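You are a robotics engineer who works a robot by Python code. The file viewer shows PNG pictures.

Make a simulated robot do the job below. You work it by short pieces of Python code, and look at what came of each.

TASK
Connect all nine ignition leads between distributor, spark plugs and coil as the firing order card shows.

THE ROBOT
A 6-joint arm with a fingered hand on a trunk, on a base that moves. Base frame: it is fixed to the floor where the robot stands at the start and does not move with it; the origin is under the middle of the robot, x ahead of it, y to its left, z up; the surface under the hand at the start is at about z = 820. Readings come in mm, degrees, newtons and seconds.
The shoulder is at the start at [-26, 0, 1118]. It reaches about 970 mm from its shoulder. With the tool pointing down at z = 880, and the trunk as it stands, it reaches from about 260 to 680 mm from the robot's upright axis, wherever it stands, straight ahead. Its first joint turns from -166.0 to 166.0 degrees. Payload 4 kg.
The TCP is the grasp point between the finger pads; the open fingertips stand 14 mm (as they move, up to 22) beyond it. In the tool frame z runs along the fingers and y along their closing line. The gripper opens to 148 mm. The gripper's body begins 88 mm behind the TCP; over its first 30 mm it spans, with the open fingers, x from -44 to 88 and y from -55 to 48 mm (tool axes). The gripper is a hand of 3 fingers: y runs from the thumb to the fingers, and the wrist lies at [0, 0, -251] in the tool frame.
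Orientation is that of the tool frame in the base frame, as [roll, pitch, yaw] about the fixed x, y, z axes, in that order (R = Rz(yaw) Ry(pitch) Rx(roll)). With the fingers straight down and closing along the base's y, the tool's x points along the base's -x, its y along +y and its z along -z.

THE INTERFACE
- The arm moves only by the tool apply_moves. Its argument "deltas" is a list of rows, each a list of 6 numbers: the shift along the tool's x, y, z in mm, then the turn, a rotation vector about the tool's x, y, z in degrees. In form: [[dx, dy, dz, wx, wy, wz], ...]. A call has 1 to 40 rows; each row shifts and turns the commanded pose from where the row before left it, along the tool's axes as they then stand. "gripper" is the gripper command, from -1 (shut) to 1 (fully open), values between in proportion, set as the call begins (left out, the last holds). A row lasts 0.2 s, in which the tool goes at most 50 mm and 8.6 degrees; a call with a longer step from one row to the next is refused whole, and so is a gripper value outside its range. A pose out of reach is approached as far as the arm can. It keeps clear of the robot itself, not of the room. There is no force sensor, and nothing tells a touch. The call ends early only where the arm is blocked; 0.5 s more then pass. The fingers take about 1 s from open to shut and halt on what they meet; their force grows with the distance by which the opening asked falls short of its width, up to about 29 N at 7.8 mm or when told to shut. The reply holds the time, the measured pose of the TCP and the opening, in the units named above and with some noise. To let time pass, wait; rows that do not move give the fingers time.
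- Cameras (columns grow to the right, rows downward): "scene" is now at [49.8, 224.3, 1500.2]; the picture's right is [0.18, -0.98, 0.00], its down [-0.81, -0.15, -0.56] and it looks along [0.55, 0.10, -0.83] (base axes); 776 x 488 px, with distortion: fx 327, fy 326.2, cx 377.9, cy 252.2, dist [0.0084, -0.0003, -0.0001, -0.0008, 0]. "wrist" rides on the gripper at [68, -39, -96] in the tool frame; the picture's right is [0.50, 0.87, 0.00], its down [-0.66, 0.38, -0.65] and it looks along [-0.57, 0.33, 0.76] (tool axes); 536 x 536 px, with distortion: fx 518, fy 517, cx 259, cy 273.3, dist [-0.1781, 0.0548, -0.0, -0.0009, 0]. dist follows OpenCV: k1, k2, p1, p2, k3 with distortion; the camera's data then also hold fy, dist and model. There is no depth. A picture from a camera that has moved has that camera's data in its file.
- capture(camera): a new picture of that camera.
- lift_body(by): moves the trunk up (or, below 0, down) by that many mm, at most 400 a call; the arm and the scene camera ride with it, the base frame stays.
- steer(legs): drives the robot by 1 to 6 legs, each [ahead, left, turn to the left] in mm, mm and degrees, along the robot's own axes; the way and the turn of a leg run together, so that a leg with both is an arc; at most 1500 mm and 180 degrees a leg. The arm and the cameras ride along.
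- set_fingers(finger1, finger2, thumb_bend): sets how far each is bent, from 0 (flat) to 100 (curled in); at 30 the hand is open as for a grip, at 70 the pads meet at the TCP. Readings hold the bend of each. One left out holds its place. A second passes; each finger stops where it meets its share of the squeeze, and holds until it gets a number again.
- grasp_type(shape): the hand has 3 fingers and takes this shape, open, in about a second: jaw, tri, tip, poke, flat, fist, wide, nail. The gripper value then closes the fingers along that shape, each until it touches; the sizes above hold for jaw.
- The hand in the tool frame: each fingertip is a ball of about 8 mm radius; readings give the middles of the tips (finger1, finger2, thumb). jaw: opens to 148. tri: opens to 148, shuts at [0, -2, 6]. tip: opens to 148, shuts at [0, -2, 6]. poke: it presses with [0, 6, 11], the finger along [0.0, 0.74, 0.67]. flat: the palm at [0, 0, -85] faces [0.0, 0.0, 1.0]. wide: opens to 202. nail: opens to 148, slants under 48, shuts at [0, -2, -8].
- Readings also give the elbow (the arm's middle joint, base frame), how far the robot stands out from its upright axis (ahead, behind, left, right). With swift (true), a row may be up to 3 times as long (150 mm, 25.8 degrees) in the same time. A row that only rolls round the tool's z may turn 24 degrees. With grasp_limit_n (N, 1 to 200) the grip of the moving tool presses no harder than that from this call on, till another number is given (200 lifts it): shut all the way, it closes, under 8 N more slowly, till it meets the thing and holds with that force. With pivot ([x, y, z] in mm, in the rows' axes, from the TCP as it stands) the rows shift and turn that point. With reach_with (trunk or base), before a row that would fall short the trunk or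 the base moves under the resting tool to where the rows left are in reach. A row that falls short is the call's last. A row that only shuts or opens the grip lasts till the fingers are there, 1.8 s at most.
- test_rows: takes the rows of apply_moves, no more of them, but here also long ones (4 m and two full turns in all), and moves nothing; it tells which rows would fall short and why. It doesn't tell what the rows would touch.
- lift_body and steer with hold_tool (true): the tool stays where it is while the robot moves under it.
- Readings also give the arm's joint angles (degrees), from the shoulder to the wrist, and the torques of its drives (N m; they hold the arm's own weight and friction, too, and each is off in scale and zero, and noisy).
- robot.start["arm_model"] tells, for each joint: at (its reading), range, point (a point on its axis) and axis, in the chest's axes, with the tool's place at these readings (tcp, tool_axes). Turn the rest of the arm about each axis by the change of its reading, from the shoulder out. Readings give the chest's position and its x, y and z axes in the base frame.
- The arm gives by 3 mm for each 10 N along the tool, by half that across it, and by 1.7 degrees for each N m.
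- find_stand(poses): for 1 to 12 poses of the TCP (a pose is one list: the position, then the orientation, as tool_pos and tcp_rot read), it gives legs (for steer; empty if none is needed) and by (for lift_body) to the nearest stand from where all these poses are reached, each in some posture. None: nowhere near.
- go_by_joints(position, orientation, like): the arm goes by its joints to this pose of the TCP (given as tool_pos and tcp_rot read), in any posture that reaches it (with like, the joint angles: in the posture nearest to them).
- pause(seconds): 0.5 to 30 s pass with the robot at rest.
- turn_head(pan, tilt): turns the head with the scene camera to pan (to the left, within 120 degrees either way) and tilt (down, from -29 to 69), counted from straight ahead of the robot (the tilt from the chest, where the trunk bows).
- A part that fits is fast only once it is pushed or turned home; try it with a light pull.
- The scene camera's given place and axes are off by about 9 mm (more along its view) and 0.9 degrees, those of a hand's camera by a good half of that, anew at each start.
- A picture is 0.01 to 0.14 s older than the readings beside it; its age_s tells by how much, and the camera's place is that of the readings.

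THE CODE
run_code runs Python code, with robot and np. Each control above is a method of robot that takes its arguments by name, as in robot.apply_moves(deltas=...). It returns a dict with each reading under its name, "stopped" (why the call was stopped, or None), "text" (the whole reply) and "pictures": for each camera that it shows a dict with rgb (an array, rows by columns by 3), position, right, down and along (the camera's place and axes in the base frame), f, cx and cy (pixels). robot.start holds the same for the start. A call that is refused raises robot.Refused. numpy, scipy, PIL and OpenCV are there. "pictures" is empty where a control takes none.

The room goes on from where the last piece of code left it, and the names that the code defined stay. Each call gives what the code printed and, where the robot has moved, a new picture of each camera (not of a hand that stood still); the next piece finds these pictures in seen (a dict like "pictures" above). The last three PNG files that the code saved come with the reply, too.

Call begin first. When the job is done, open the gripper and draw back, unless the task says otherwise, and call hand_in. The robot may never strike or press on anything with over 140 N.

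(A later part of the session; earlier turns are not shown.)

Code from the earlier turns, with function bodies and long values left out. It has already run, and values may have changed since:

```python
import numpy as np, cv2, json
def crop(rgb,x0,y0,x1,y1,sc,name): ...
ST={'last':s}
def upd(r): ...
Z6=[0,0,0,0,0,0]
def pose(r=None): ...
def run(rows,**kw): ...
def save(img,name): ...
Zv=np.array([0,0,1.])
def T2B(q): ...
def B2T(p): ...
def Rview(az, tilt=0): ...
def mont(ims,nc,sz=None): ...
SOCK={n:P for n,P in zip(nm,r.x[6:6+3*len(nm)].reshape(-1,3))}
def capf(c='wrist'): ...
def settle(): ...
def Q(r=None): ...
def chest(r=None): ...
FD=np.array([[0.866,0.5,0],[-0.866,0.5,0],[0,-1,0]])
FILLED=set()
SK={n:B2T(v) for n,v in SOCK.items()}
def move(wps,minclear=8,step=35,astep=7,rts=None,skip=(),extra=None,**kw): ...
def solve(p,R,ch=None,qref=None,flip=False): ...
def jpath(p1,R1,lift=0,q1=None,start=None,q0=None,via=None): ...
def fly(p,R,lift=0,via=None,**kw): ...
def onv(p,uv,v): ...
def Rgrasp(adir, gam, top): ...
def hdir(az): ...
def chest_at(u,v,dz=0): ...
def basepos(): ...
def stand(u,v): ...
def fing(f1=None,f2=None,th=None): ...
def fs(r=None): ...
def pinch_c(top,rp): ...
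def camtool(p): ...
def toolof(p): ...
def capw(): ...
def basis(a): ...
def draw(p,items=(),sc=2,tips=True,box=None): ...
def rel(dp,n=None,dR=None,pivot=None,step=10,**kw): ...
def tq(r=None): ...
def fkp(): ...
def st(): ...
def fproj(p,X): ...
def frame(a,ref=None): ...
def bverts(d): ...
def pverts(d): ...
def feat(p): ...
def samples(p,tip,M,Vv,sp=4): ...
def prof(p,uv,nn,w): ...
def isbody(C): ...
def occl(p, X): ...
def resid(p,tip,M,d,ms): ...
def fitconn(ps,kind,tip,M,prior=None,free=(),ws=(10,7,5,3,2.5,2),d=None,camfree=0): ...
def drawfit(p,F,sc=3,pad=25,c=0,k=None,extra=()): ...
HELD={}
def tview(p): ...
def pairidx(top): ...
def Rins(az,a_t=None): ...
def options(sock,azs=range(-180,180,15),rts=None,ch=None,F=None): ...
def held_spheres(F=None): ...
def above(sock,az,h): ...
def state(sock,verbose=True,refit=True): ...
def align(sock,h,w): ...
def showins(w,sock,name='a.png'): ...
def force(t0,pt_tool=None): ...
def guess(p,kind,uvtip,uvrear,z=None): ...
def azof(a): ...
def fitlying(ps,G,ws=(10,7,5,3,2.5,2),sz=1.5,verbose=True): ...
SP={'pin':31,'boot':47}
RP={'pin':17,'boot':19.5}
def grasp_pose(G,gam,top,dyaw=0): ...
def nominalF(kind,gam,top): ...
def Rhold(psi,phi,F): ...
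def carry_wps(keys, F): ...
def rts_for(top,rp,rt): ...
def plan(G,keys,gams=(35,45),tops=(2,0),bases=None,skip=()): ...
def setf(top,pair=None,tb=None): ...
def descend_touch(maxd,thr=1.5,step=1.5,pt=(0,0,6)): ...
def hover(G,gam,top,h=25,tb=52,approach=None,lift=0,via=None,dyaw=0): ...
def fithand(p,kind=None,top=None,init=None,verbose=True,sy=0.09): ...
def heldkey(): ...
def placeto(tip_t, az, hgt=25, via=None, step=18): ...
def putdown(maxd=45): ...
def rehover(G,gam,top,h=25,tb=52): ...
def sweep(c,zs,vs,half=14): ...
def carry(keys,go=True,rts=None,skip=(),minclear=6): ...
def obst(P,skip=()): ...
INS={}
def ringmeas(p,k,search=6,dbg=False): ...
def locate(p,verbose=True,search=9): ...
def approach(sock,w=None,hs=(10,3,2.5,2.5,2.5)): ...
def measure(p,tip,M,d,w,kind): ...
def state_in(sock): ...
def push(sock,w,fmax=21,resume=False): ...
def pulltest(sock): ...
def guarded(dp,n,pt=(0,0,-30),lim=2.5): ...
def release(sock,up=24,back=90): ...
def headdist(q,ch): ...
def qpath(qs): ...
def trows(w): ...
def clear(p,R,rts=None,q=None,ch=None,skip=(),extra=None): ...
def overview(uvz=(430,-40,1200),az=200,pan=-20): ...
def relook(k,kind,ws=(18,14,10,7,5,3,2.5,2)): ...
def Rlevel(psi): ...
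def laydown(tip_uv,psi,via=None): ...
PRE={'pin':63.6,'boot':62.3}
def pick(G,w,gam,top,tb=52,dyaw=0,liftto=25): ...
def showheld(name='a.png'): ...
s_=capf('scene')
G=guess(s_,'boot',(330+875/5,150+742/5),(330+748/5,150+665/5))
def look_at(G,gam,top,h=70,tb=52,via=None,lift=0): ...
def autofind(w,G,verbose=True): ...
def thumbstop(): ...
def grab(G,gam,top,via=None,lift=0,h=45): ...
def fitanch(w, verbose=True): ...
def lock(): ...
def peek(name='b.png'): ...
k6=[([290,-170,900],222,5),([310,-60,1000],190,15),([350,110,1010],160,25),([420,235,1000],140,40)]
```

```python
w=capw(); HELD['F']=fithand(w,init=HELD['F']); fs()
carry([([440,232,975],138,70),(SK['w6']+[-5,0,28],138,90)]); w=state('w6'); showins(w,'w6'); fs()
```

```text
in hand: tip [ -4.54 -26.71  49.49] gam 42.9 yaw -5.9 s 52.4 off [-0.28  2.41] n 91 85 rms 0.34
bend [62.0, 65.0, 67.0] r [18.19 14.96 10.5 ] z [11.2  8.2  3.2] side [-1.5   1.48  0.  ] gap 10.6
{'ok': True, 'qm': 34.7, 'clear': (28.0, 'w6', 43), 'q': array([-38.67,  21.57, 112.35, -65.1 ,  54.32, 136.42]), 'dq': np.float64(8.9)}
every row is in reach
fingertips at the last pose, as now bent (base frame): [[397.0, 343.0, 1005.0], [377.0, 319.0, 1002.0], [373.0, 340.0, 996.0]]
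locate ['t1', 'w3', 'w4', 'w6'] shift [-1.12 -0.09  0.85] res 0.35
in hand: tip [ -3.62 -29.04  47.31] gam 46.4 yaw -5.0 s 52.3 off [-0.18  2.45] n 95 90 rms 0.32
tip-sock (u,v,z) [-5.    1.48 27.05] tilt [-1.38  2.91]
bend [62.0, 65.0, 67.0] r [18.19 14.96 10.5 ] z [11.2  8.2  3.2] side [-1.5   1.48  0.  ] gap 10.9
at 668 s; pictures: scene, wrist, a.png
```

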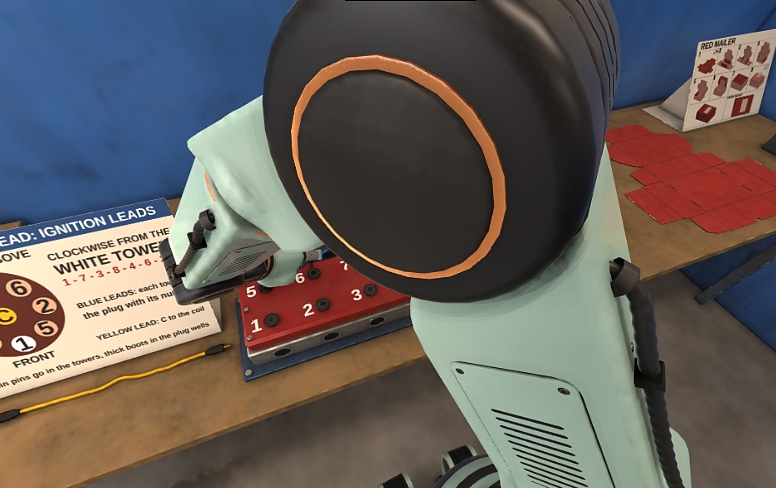

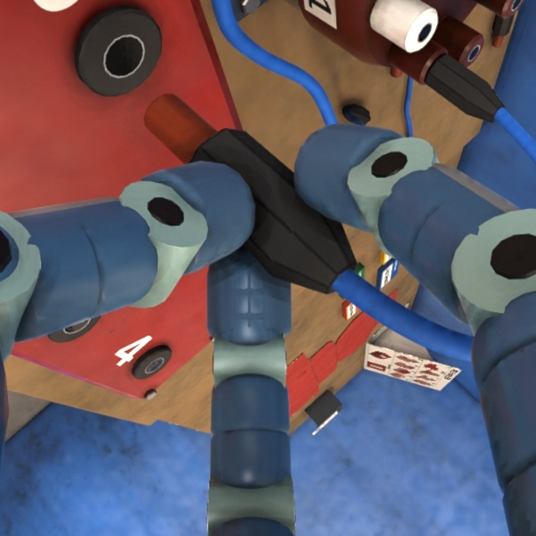

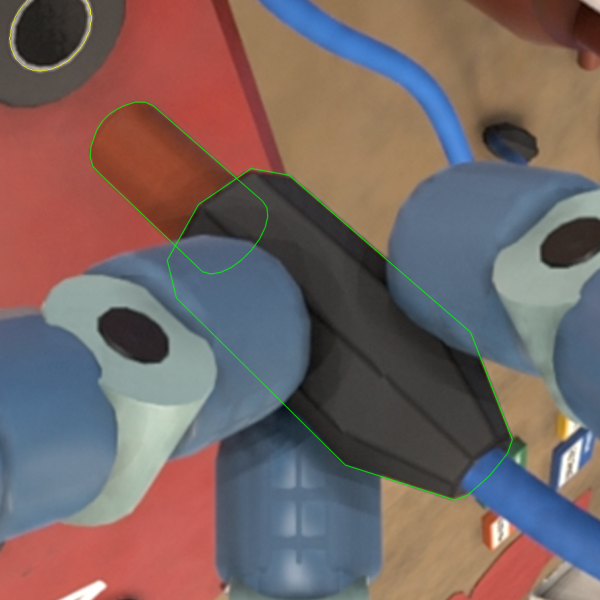

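```python
options('w6',azs=(125,138,150,165))
w=approach('w6',w); showins(w,'w6'); print(HELD['F']['g']); w=push('w6',w)
```

```text
125 [-39.  34. 104. -62.  62. 145.] qm 27 (12.9, 'engine', 17)
138 [-39.  29. 113. -74.  54. 146.] qm 26 (12.9, 'engine', 17)
150 [-37.  25. 121. -87.  47. 149.] qm 23 (12.9, 'engine', 17)
165 [ -34.   21.  129. -108.   39.  155.] qm 17 (12.9, 'engine', 17)
h 10 e [0.46 0.46 9.53] tilt [-0.1   0.21] 93 97 rings 2
h 3 e [ 0.26 -0.9   3.51] tilt [ 0.12 -0.39] 93 97 rings 2
h 2.5 e [-0.32  0.78  2.68] tilt [ 0.07 -0.21] 91 97 rings 2
h 2.5 e [ 0.11 -0.13  2.5 ] tilt [ 0.13 -0.21] 91 97 rings 2
45.95837114956809
HOME
-0.0:-0.3N(0.1) 2.2:-0.3N(0.1) 5.0:-0.2N(0.2) 6.7:0.2N(0.4) 8.6:2.8N(0.7) 10.5:5.4N(0.7) 13.1:3.7N(0.6) 16.8:4.5N(1.1) 17.1:7.6N(0.7) 18.1:9.2N(1.0) 17.9:10.2N(0.5) 18.1:11.3N(0.1) 17.8:12.1N(0.4) 21.4:9.2N(0.5) 23.9:8.9N(0.3) 24.7:11.1N(0.2) 24.9:12.4N(0.6)
F [ 0.6  -0.04 12.37] e [  0.87  -0.34 -24.94] g 47.0 s 48.7 43 50 rings 1
bend [60.0, 65.0, 68.0] r [21.5  15.42 12.3 ] z [11.3  9.1  6.2] side [ 1.44 -2.3  -0.4 ] gap 15.7
at 690 s; pictures: scene, wrist, a.png, b.png
```

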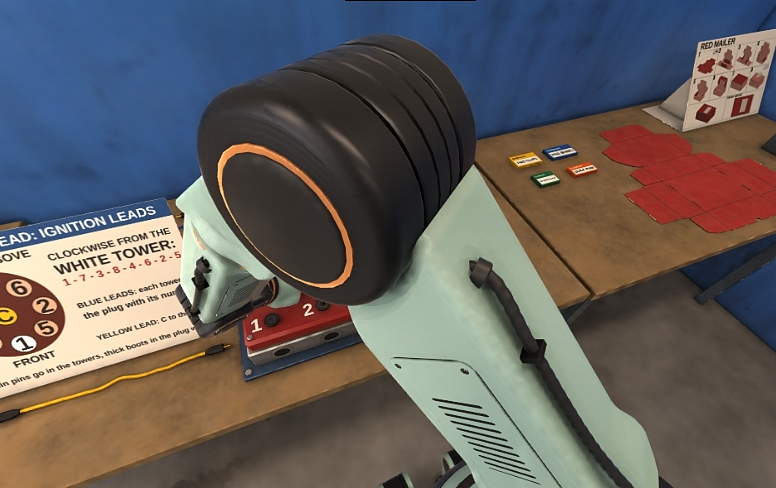

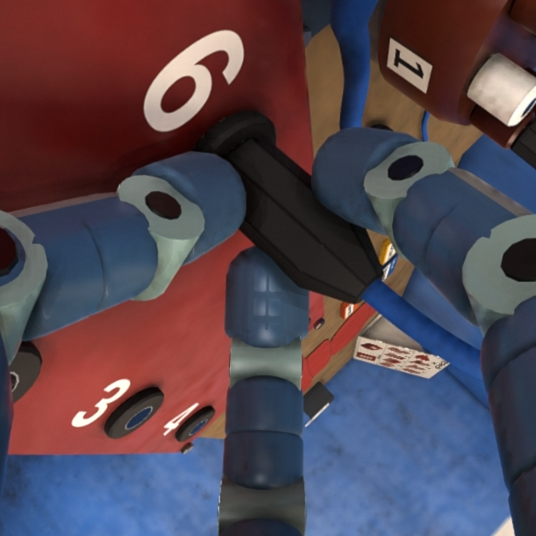

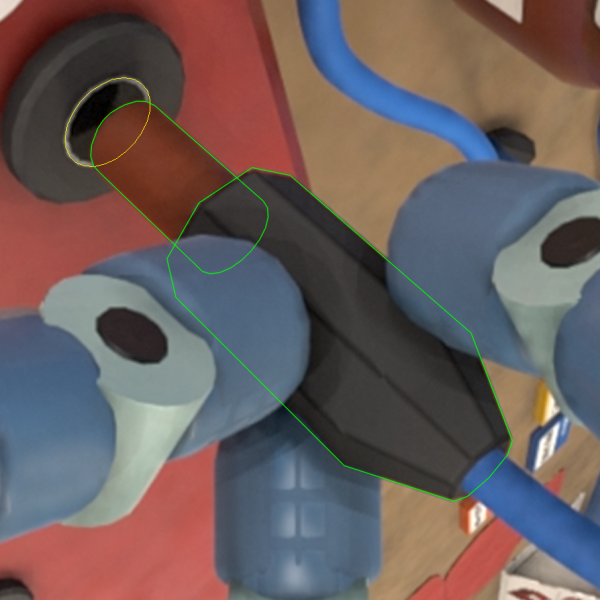

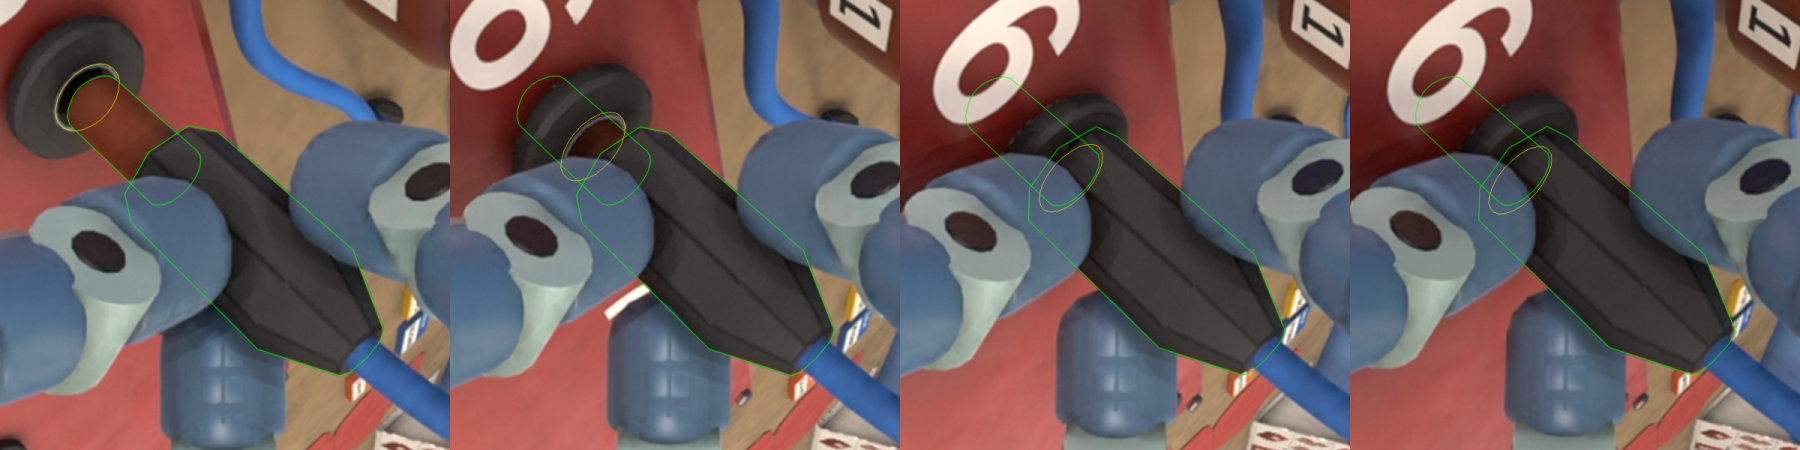

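```python
def release(sock,up=24,back=70,side=None):
    top=HELD['top']; kind=HELD['kind']; rel([0,0,1.2]); tb=min(ST['last']['bend'][top],65.5 if kind=='boot' else 67)
    v=[61.5 if kind=='pin' else 60]*3; v[top]=tb; fing(*v); settle(); FILLED.add(sock); HELD.pop('F'); p,R=pose()
    if not guarded(Zv*up,3): return False
    setf(top,60,60)
    return guarded(-R[:,2]*back,int(back/12))
ok=pulltest('w6')
if ok: print(release('w6',back=50))
p,R=pose(); print(B2T(p),headdist(Q(),chest()))
```

```text
pull 24.7:6.0N 24.7:0.7N 24.9:-2.1N 25.2:-5.1N holds | now 25.0:4.2N
True
[ 420.4   266.13 1008.2 ] 180.09654137626526
at 708 s; pictures: scene, wrist
```

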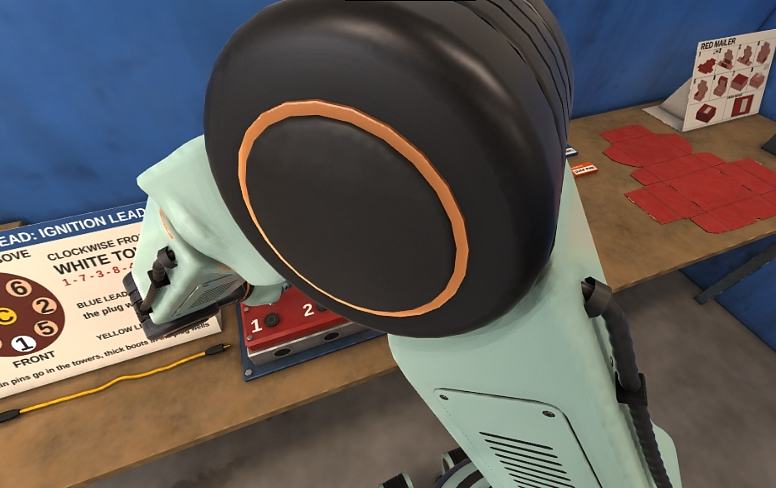

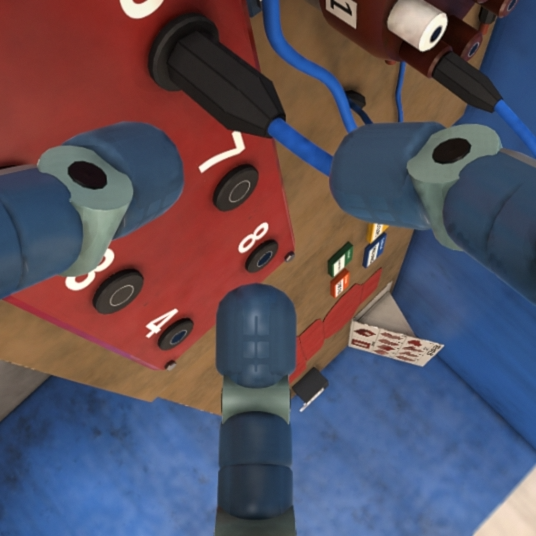

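```python
def overview(uvz=(430,-40,1200),az=200,pan=-20,via=None,box=(130,150,530,420)):
    fly(T2B(uvz),Rview(az,0),via=via); upd(robot.grasp_type(shape='jaw')); run([Z6]*2,gripper=1); upd(robot.turn_head(pan=pan,tilt=52)); settle()
    s_=capf('scene'); crop(s_['rgb'],*box,3.5,'a.png'); return s_,capw()
sc_,w=overview(uvz=(430,-150,1190),via=[T2B([420,250,1150]),T2B([430,150,1200])])
```

```text
at 718 s; pictures: scene, wrist, a.png
```

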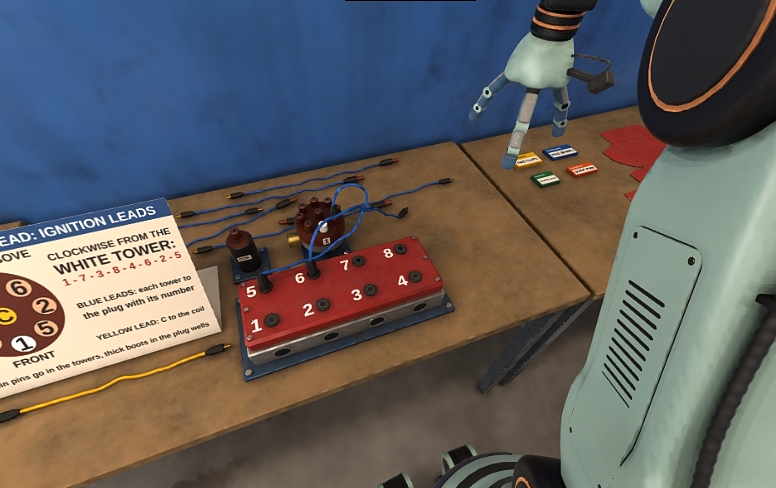

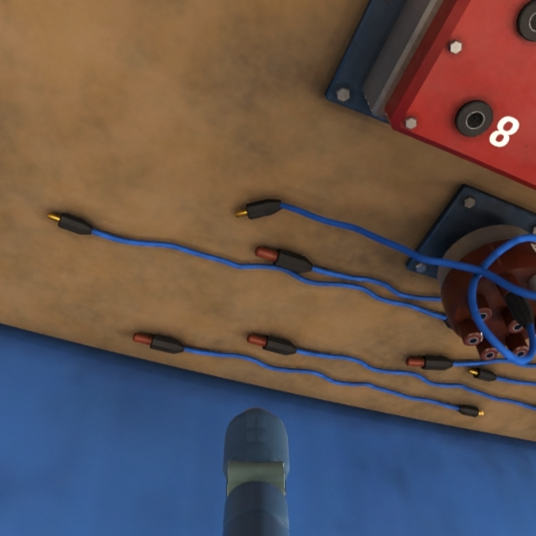

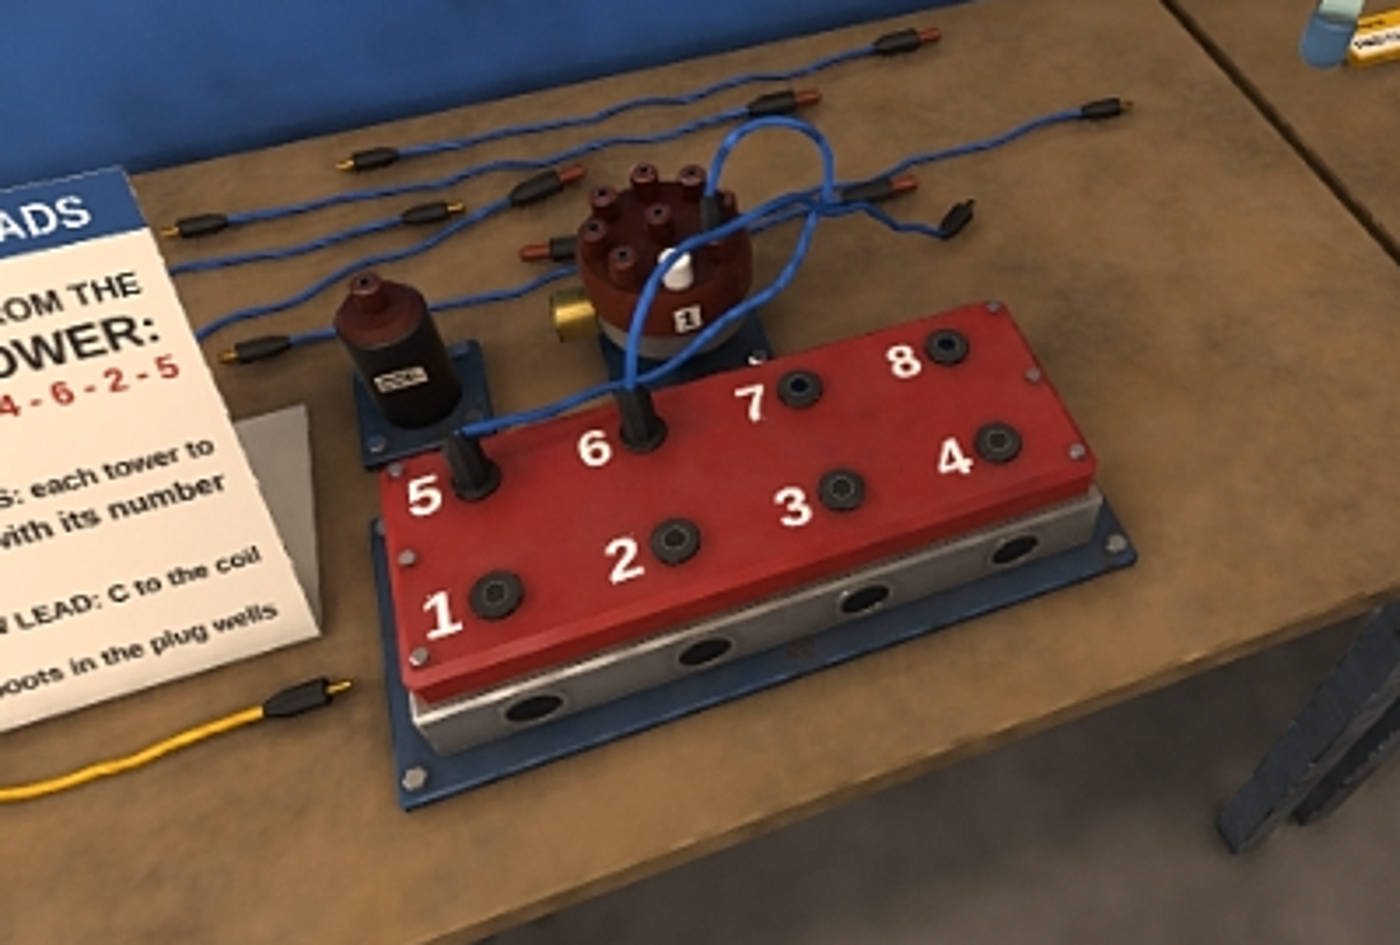

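```python
G=guess(w,'pin',(235,214),(282,204)); G=fitlying([w],G,ws=(5,3,2,2)); save(drawfit(w,G,k=0),'a.png')
kt6=[([660,-60,950],-50,15),([680,50,1020],-45,55),([660,120,1010],-45,85),(SK['t6']+[0,0,25],-45,90)]
plan(G,kt6,gams=(34,40,46),tops=(2,),bases=[(115,-20),(115,80)])
```

```text
pin tip [666.73 -88.4  826.32] az -54.1 pitch -0.3 roll -22 n 30 27 rms 0.47
(115, -20) 34 2 pick [ -15.   47.  110. -100.   54.  -19.] (-1.2, 'in_t5', 40) | carry True 19.5 (-1.2, 'in_t5', 40) 6.4 [  -5.   45.   57.   25.   92. -134.]
(115, -20) 40 2 pick [-13.  44. 110. -97.  47. -24.] (2.9, 'in_t5', 40) | carry True 13.4 (5.3, 'in_t5', 40) 6.7 [  -4.   49.   52.   29.   98. -134.]
(115, -20) 46 2 pick [-11.  42. 109. -92.  41. -31.] (16.2, 'in_t5', 40) | carry True 7.1 (20.6, 'in_t5', 40) 6.5 [  -2.   53.   47.   33.  104. -134.]
(115, 80) 34 2 pick [  -3.   46.  113. -114.   50.  -15.] (-1.2, 'in_t5', 40) | carry True 16.4 (-1.2, 'in_t5', 40) 8.6 [   4.   45.   58.   22.   96. -142.]
(115, 80) 40 2 pick [  -1.   43.  113. -111.   43.  -20.] (2.9, 'in_t5', 40) | carry True 9.2 (5.3, 'in_t5', 40) 8.9 [   5.   49.   52.   26.  102. -142.]
(115, 80) 46 2 pick [   1.   41.  111. -105.   35.  -28.] (16.2, 'in_t5', 40) | carry True 1.6 (20.6, 'in_t5', 40) 7.9 [   6.   54.   46.   29.  108. -141.]
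at 718 s; pictures: a.png
```

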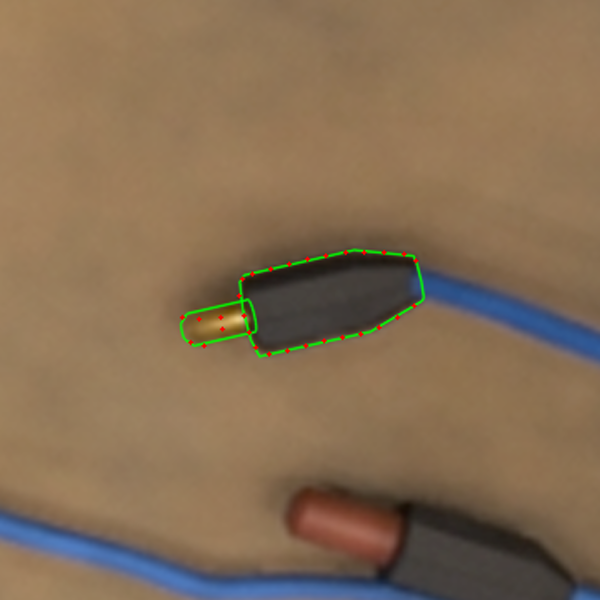

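```python
stand(112,0)
kt6=[([670,-60,950],-60,15),([680,50,1020],-70,55),([660,120,1010],-75,85),(SK['t6']+[0,0,25],-75,90)]
plan(G,kt6,gams=(55,),tops=(2,))
SP['pin']=33.5
w=grab(G,55,2,via=[T2B([650,-130,1100])])
```

```text
base (array([115.19,  -2.16]), 0.3999999999999986) None
None 55 2 pick [ -6.  40. 107. -81.  31. -46.] (46.0, 'in_t5', 40) | carry True 27.9 (27.7, 't6', 16) 5.7 [   6.   42.   77.   51.   84. -131.]
pin tip [667.07 -89.53 826.03] az -53.6 pitch -1.8 roll -2 n 106 104 rms 0.23
pin tip [664.84 -88.2  825.7 ] az -53.5 pitch -1.7 roll 1 n 99 95 rms 0.27
pre [21.19 20.66] touch after 6.0 [ 1.34 -0.81  2.54] [21.12 20.66]
Fz 0.5 bend [65.0, 65.0, 52.0] r [16.84 15.95 41.2 ] z [8.7 8.1 6.3] side [-1.64  0.78 -0.7 ] gap 35.3
in hand: tip [  0.53 -19.95  31.35] gam 53.1 yaw 0.1 s 35.5 off [-0.08  2.11] n 102 93 rms 0.38
bend [65.0, 65.0, 52.0] r [16.84 15.95 41.2 ] z [8.7 8.1 6.3] side [-1.64  0.78 -0.7 ] gap 35.5
(array([668.7 , -90.99, 850.89]), -53.556296423384595, 1.6516439057988785)
at 746 s; pictures: scene, wrist, a.png
```

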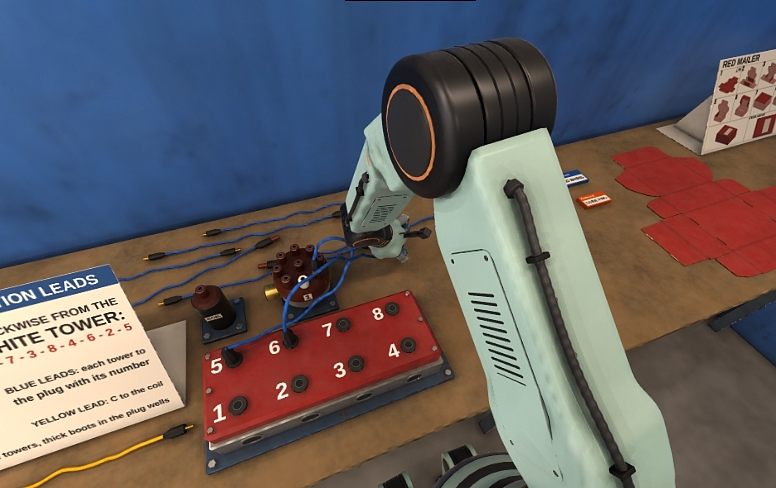

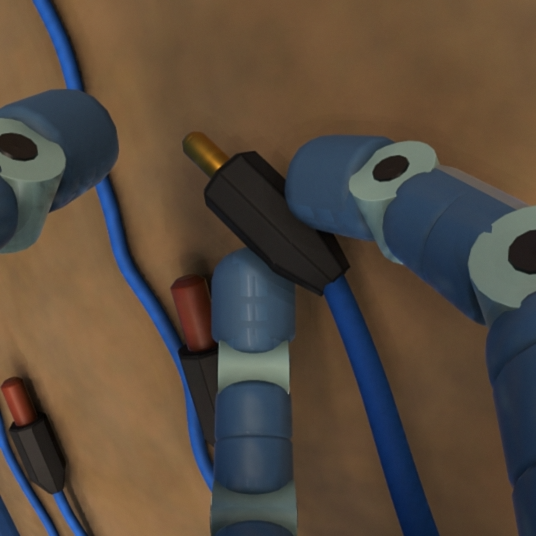

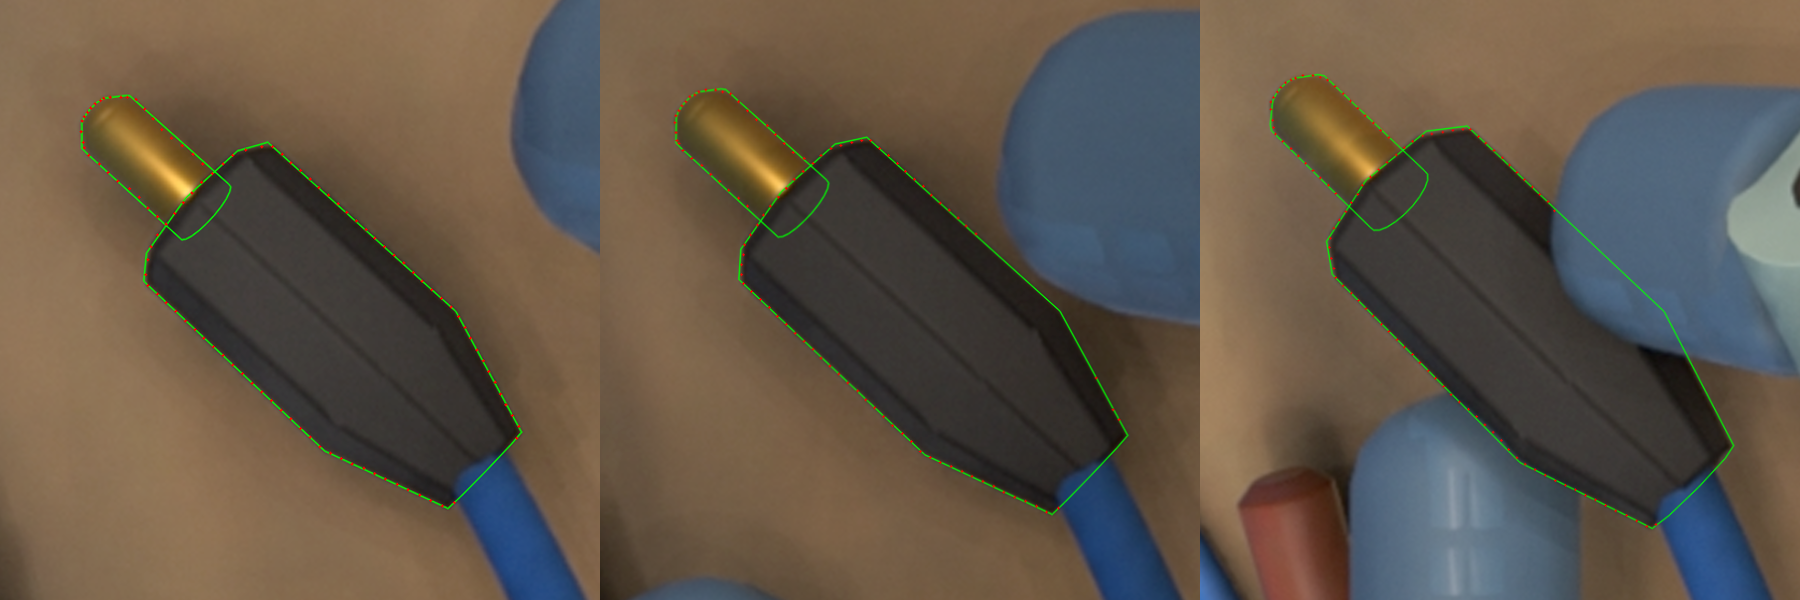

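```python
lock()
carry([([672,-60,950],-58,15),([685,50,1020],-68,55),([665,115,1005],-72,80)]); w=capw(); HELD['F']=fithand(w,init=HELD['F']); showheld(); fs()
s_=capf('scene'); crop(s_['rgb'],200,170,440,390,4.5,'b.png')
```

```text
thumb 67.4
anchored: tip moved [0.08 0.25 0.04] gam 52.9 68 63 rms 0.37
{'ok': True, 'qm': 28.8, 'clear': (33.6, 'table', 45), 'q': array([   5.08,   40.77,   66.04,   39.63,   86.2 , -123.34]), 'dq': np.float64(5.7)}
every row is in reach
fingertips at the last pose, as now bent (base frame): [[605.0, 260.0, 1041.0], [630.0, 275.0, 1041.0], [626.0, 253.0, 1028.0]]
in hand: tip [  0.53 -19.49  32.51] gam 51.7 yaw 0.3 s 35.8 off [-0.26  2.4 ] n 57 52 rms 0.41
bend [65.0, 65.0, 67.0] r [16.84 15.95 13.9 ] z [8.7 8.1 6.1] side [-1.64  0.78  0.6 ] gap 10.7
at 752 s; pictures: scene, wrist, a.png, b.png
```

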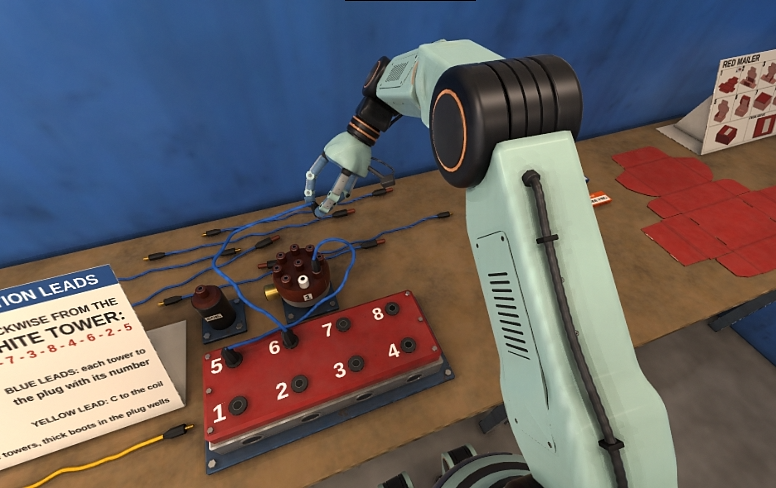

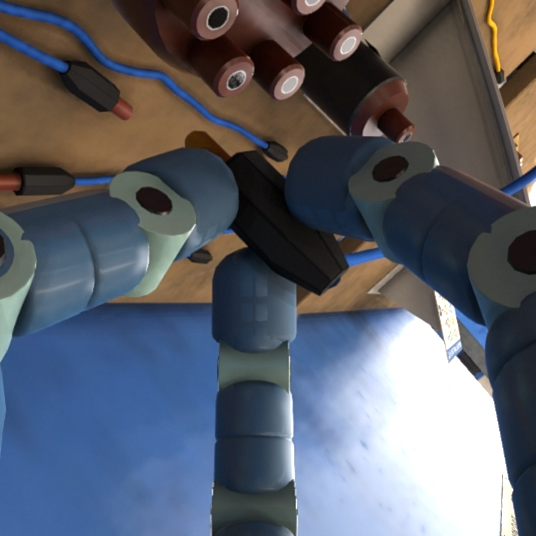

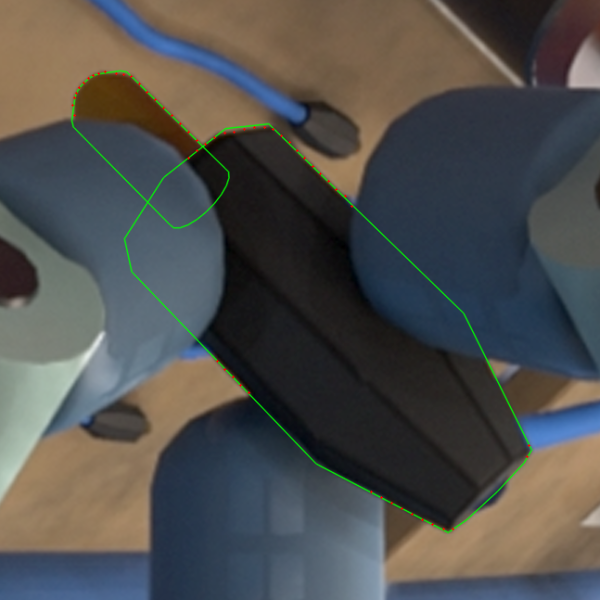

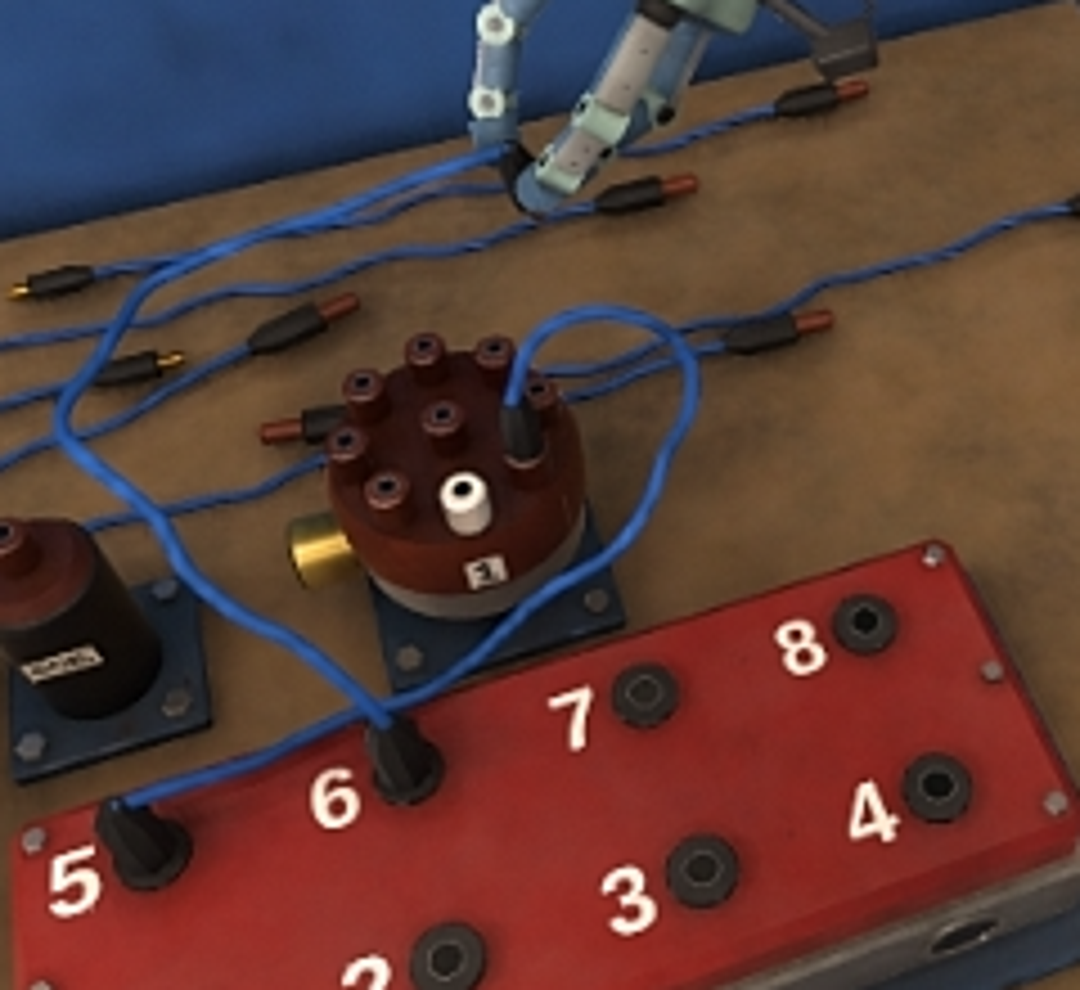

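```python
carry([([620,20,1030],-75,65),([560,-80,1010],-85,45),([570,-70,940],-85,50),([610,10,915],-80,65),([655,70,930],-75,75)]); 
s_=capf('scene'); crop(s_['rgb'],200,170,440,390,4.5,'b.png'); w=capw(); HELD['F']=fithand(w,init=HELD['F'])
```

```text
{'ok': True, 'qm': 29.9, 'clear': (48.4, 'dist', 45), 'q': array([   7.56,   41.12,   75.58,   36.09,   74.64, -128.64]), 'dq': np.float64(2.4)}
every row is in reach
fingertips at the last pose, as now bent (base frame): [[605.0, 217.0, 965.0], [630.0, 231.0, 966.0], [627.0, 209.0, 955.0]]
in hand: tip [  0.17 -19.16  33.01] gam 50.6 yaw -0.2 s 36.0 off [-0.26  2.33] n 54 52 rms 0.38
at 758 s; pictures: scene, wrist, b.png
```

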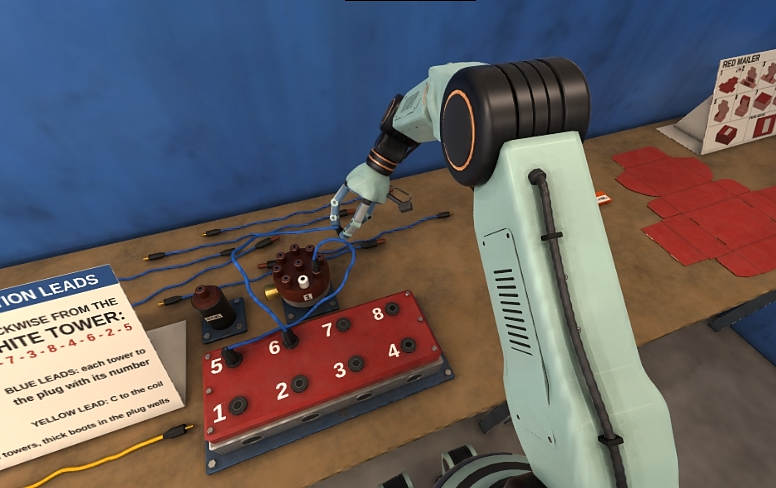

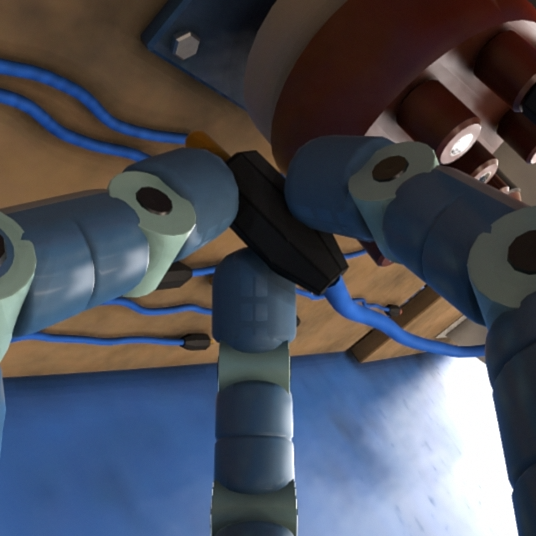

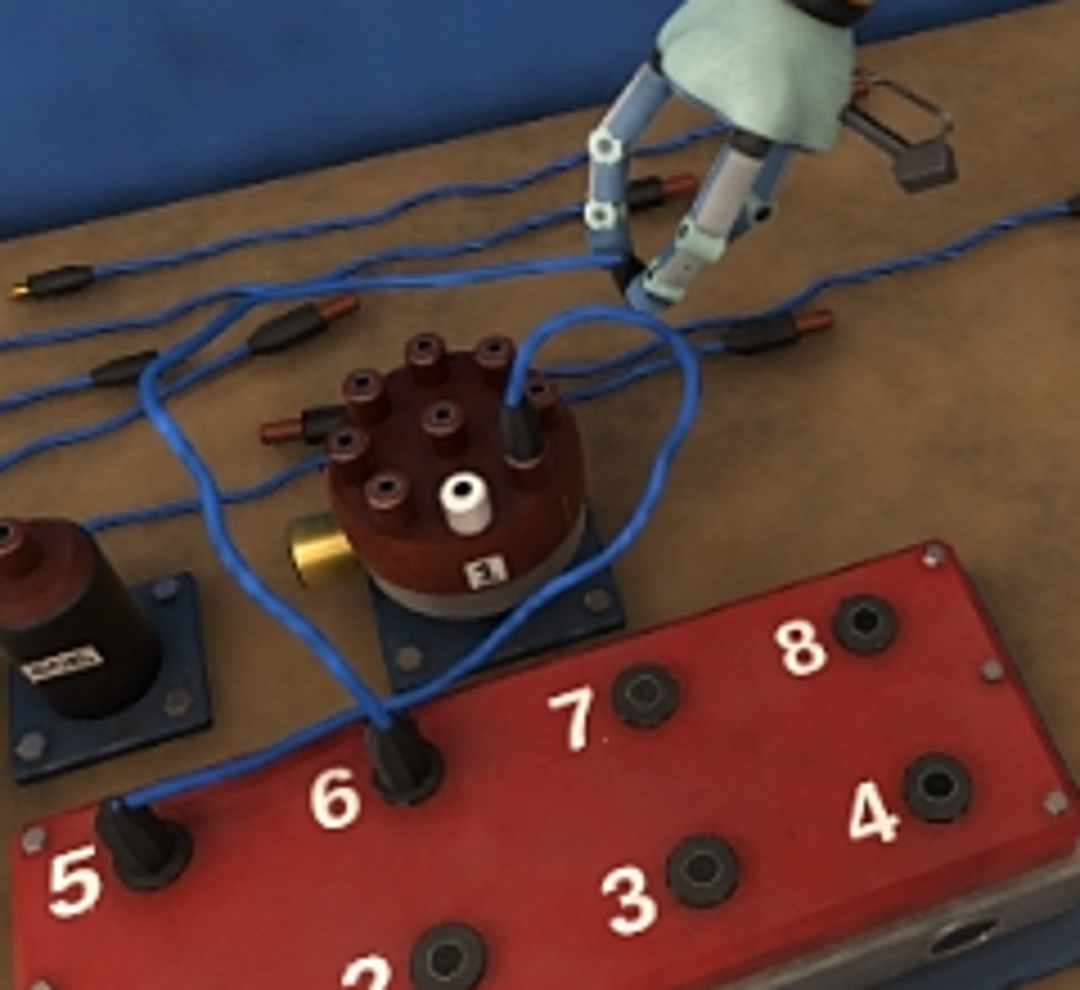

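```python
def state(sock,verbose=True,refit=True):
    w=locate(capw(),verbose)
    if refit:
        F=fithand(w,init=HELD['F'],verbose=verbose) if not HELD.get('anch') else fitanch(w,verbose)
        HELD['F']=F
    F=HELD['F']; tip=w['cp']+w['cR']@F['tip']; a=w['cR']@F['a']; e=tip-SOCK[sock]
    if verbose: print('tip-sock (u,v,z)',B2T(e),'tilt',np.degrees(B2T(a)[:2]))
    w['tipw']=tip;w['aw']=a;w['e']=e; return w
carry([([655,85,990],-72,80),(SK['t6']+[0,-5,24],-70,90)]); options('t6',azs=(-90,-70,-55))
setf(2,None,62.5); w=state('t6'); showins(w,'t6'); fs()
```

```text
{'ok': True, 'qm': 28.8, 'clear': (24.0, 't6', 43), 'q': array([   4.89,   42.42,   72.09,   45.42,   86.2 , -129.66]), 'dq': np.float64(1.6)}
every row is in reach
fingertips at the last pose, as now bent (base frame): [[577.0, 274.0, 1014.0], [601.0, 290.0, 1014.0], [597.0, 270.0, 999.0]]
-90 [   6.   36.   92.   58.   67. -131.] qm 41 (14.5, 't2', 16)
-70 [   4.   46.   73.   46.   83. -132.] qm 32 (15.4, 'dist', 16)
-55 [   2.   54.   56.   39.   96. -134.] qm 19 (15.5, 'dist', 16)
locate ['t3', 't6', 't8'] shift [ 0.52 -0.1  -0.72] res 1.33
in hand: tip [  0.36 -19.21  33.17] gam 50.9 yaw 0.4 s 35.8 off [0.26 2.76] n 82 75 rms 0.45
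tip-sock (u,v,z) [-0.87 -7.25 23.06] tilt [-0.61 -0.43]
bend [65.0, 65.0, 63.0] r [15.19 15.95 23.1 ] z [8.8 8.1 5.3] side [-1.49  0.78 -0.1 ] gap 18.5
at 761 s; pictures: scene, wrist, a.png
```

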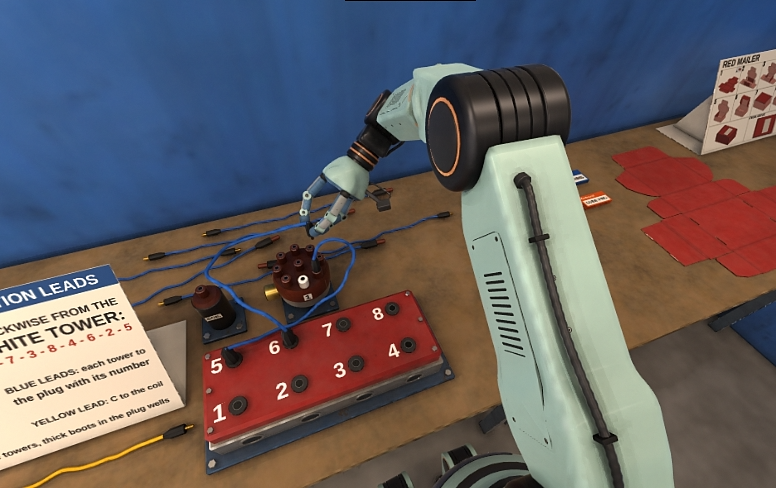

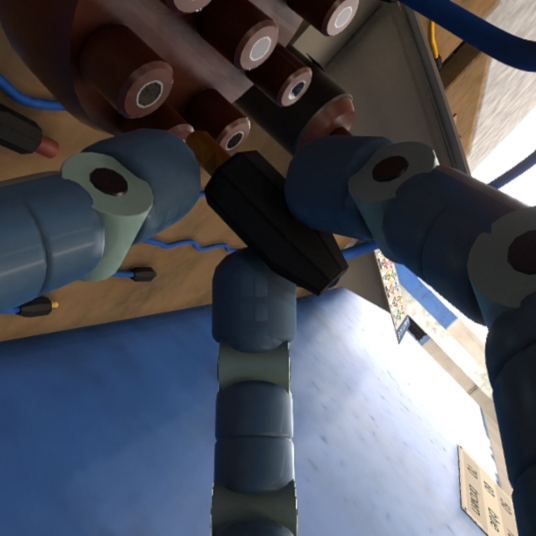

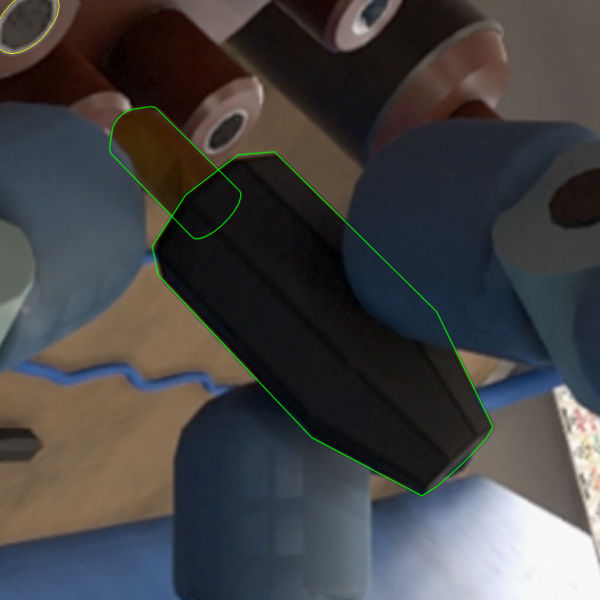

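```python
def seatclear(sock,w=None):
    w=w or state(sock,verbose=False); p=w['cp']-w['e']-Zv*HELD['F']['d']['Lp']; return clear(p,w['cR'])
setf(2,None,60.5); w=approach('t6'); showins(w,'t6'); c=seatclear('t6',w); print(c); assert c[0]>1
w=push('t6',w)
```

```text
locate ['t3', 't6', 't8'] shift [ 0.51 -0.16 -0.68] res 1.2
in hand: tip [  0.36 -19.2   33.17] gam 50.9 yaw 0.4 s 35.8 off [0.25 2.81] n 89 82 rms 0.41
tip-sock (u,v,z) [-0.89 -7.3  23.1 ] tilt [-0.61 -0.49]
h 10 e [-0.38 -0.7   9.73] tilt [-0.01 -0.33] 84 93 rings 3
h 3 e [0.83 0.79 3.27] tilt [ 0.08 -0.14] 80 86 rings 5
h 2.5 e [0.79 1.4  2.04] tilt [0.21 0.35] 81 84 rings 4
h 2.5 e [-0.51 -0.91  2.42] tilt [0.23 0.3 ] 79 81 rings 5
h 2.5 e [-0.35 -0.55  2.85] tilt [0.28 0.31] 81 82 rings 5
(8.0, 'dist', 16)
slipping
-1.7:0.0N(0.2) -0.0:0.1N(0.1) 2.8:-0.1N(0.1) 4.6:1.7N(0.3) 5.2:3.6N(0.3) 5.7:2.6N(0.1) 5.6:3.0N(0.5)
F [ 0.37 -0.34  2.98] e [-0.38  0.38 -5.64] g 49.2 s 28.1 48 54 rings 1
bend [65.0, 65.0, 61.0] r [15.91 15.27 27.7 ] z [7.9 8.7 6.1] side [ 0.16 -0.65  0.5 ] gap 22.4
at 775 s; pictures: scene, wrist, a.png, b.png
```

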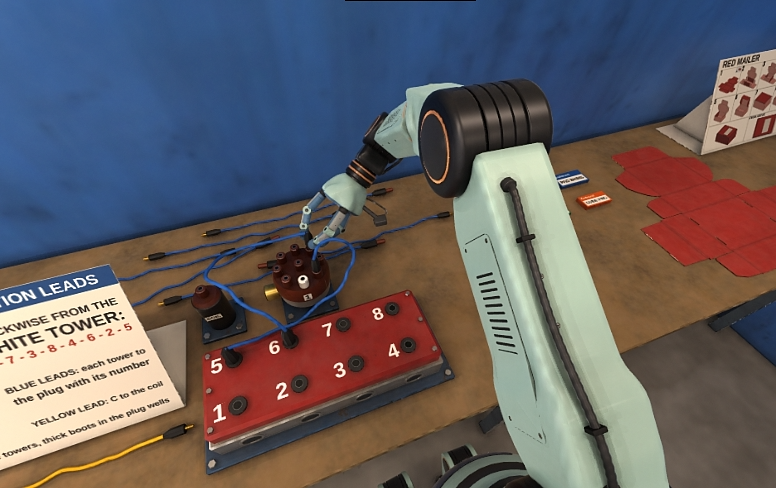

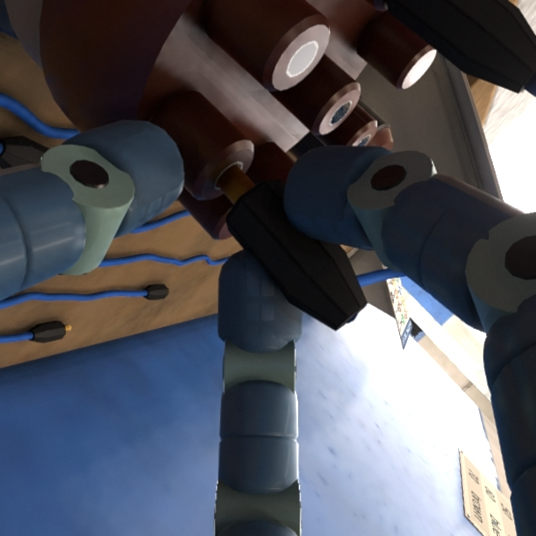

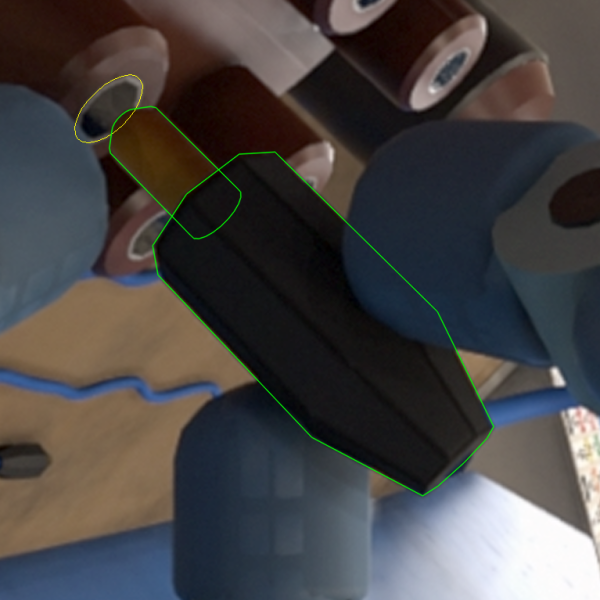

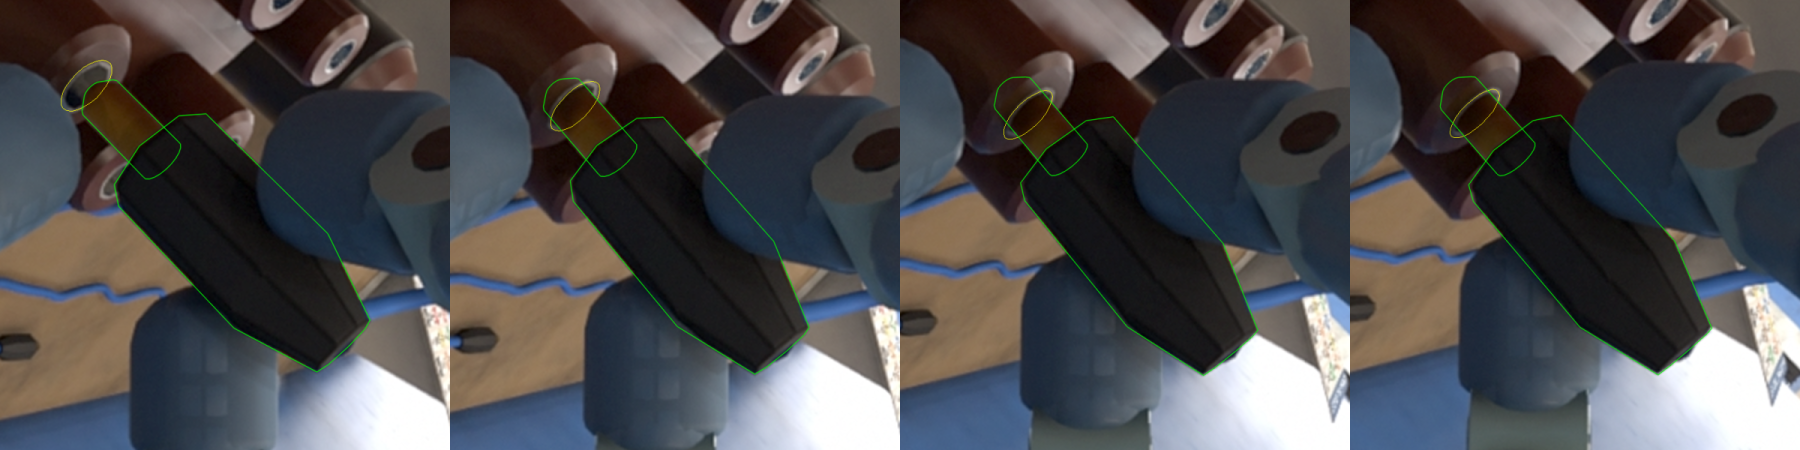

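```python
def regrip_in(sock,w,s_new,g_new,close=71):
    top=HELD['top']; kind=HELD['kind']; F=HELD['F']; mid=np.array(ST['last']['fingertips'])[pairidx(top)].mean(0)
    v=[PRE[kind]+0.3]*3; v[top]=None; fing(*v); settle()
    p,R=pose(); lean=azof(-R[:,2]); Fn=nominalF(kind,g_new,top); Rn=Rins(lean,Fn['a']); depth=-w['e'][2]
    w2=locate(capw(),False); tgt=SOCK[sock]+Zv*(s_new-depth)-Rn@(pinch_c(top,RP[kind])+[0,0,1.0])
    dR=Rn@w2['cR'].T; piv=p+R@pinch_c(top,RP[kind]); pivc=w2['cp']+w2['cR']@pinch_c(top,RP[kind]); want=tgt+Rn@pinch_c(top,RP[kind])
    print('shift',B2T(want-pivc),clear(tgt,Rn)); rel(want-pivc,dR=dR,pivot=piv,n=4); settle()
    INS['t0']=tq(); v=[close]*3; v[top]=None; fing(*v); settle(); fs()
    w3=locate(capw(),False); tipw=SOCK[sock]-Zv*depth; a=w3['cR'].T@(-Zv)
    HELD['F']=dict(F,tip=w3['cR'].T@(tipw-w3['cp']),a=a,M=frame(a,w3['cR'].T@w['cR']@F['M'][:,0])); INS['F0']=HELD['F']
    w3=state_in(sock); w3=state_in(sock); INS['F0']=HELD['F']; print('e',B2T(w3['e']),'g %.1f s %.1f'%(HELD['F']['g'],HELD['F']['s']),HELD['F']['inl'],HELD['F']['n'],'F',force(INS['t0'])); return w3
rel([0,0,1.0]); w=regrip_in('t6',w,34,40); showins(w,'t6')
```

```text
shift [-0.3   3.57  3.85] (11.0, 't6', 16)
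bend [65.0, 65.0, 61.0] r [12.92 14.34 27.7 ] z [8.7 9.6 6.1] side [-2.03  1.35  0.5 ] gap 19.6
e [-0.21  0.63 -6.34] g 38.0 s 32.8 38 46 F [-0.01  0.06  6.24]
at 779 s; pictures: scene, wrist, a.png
```

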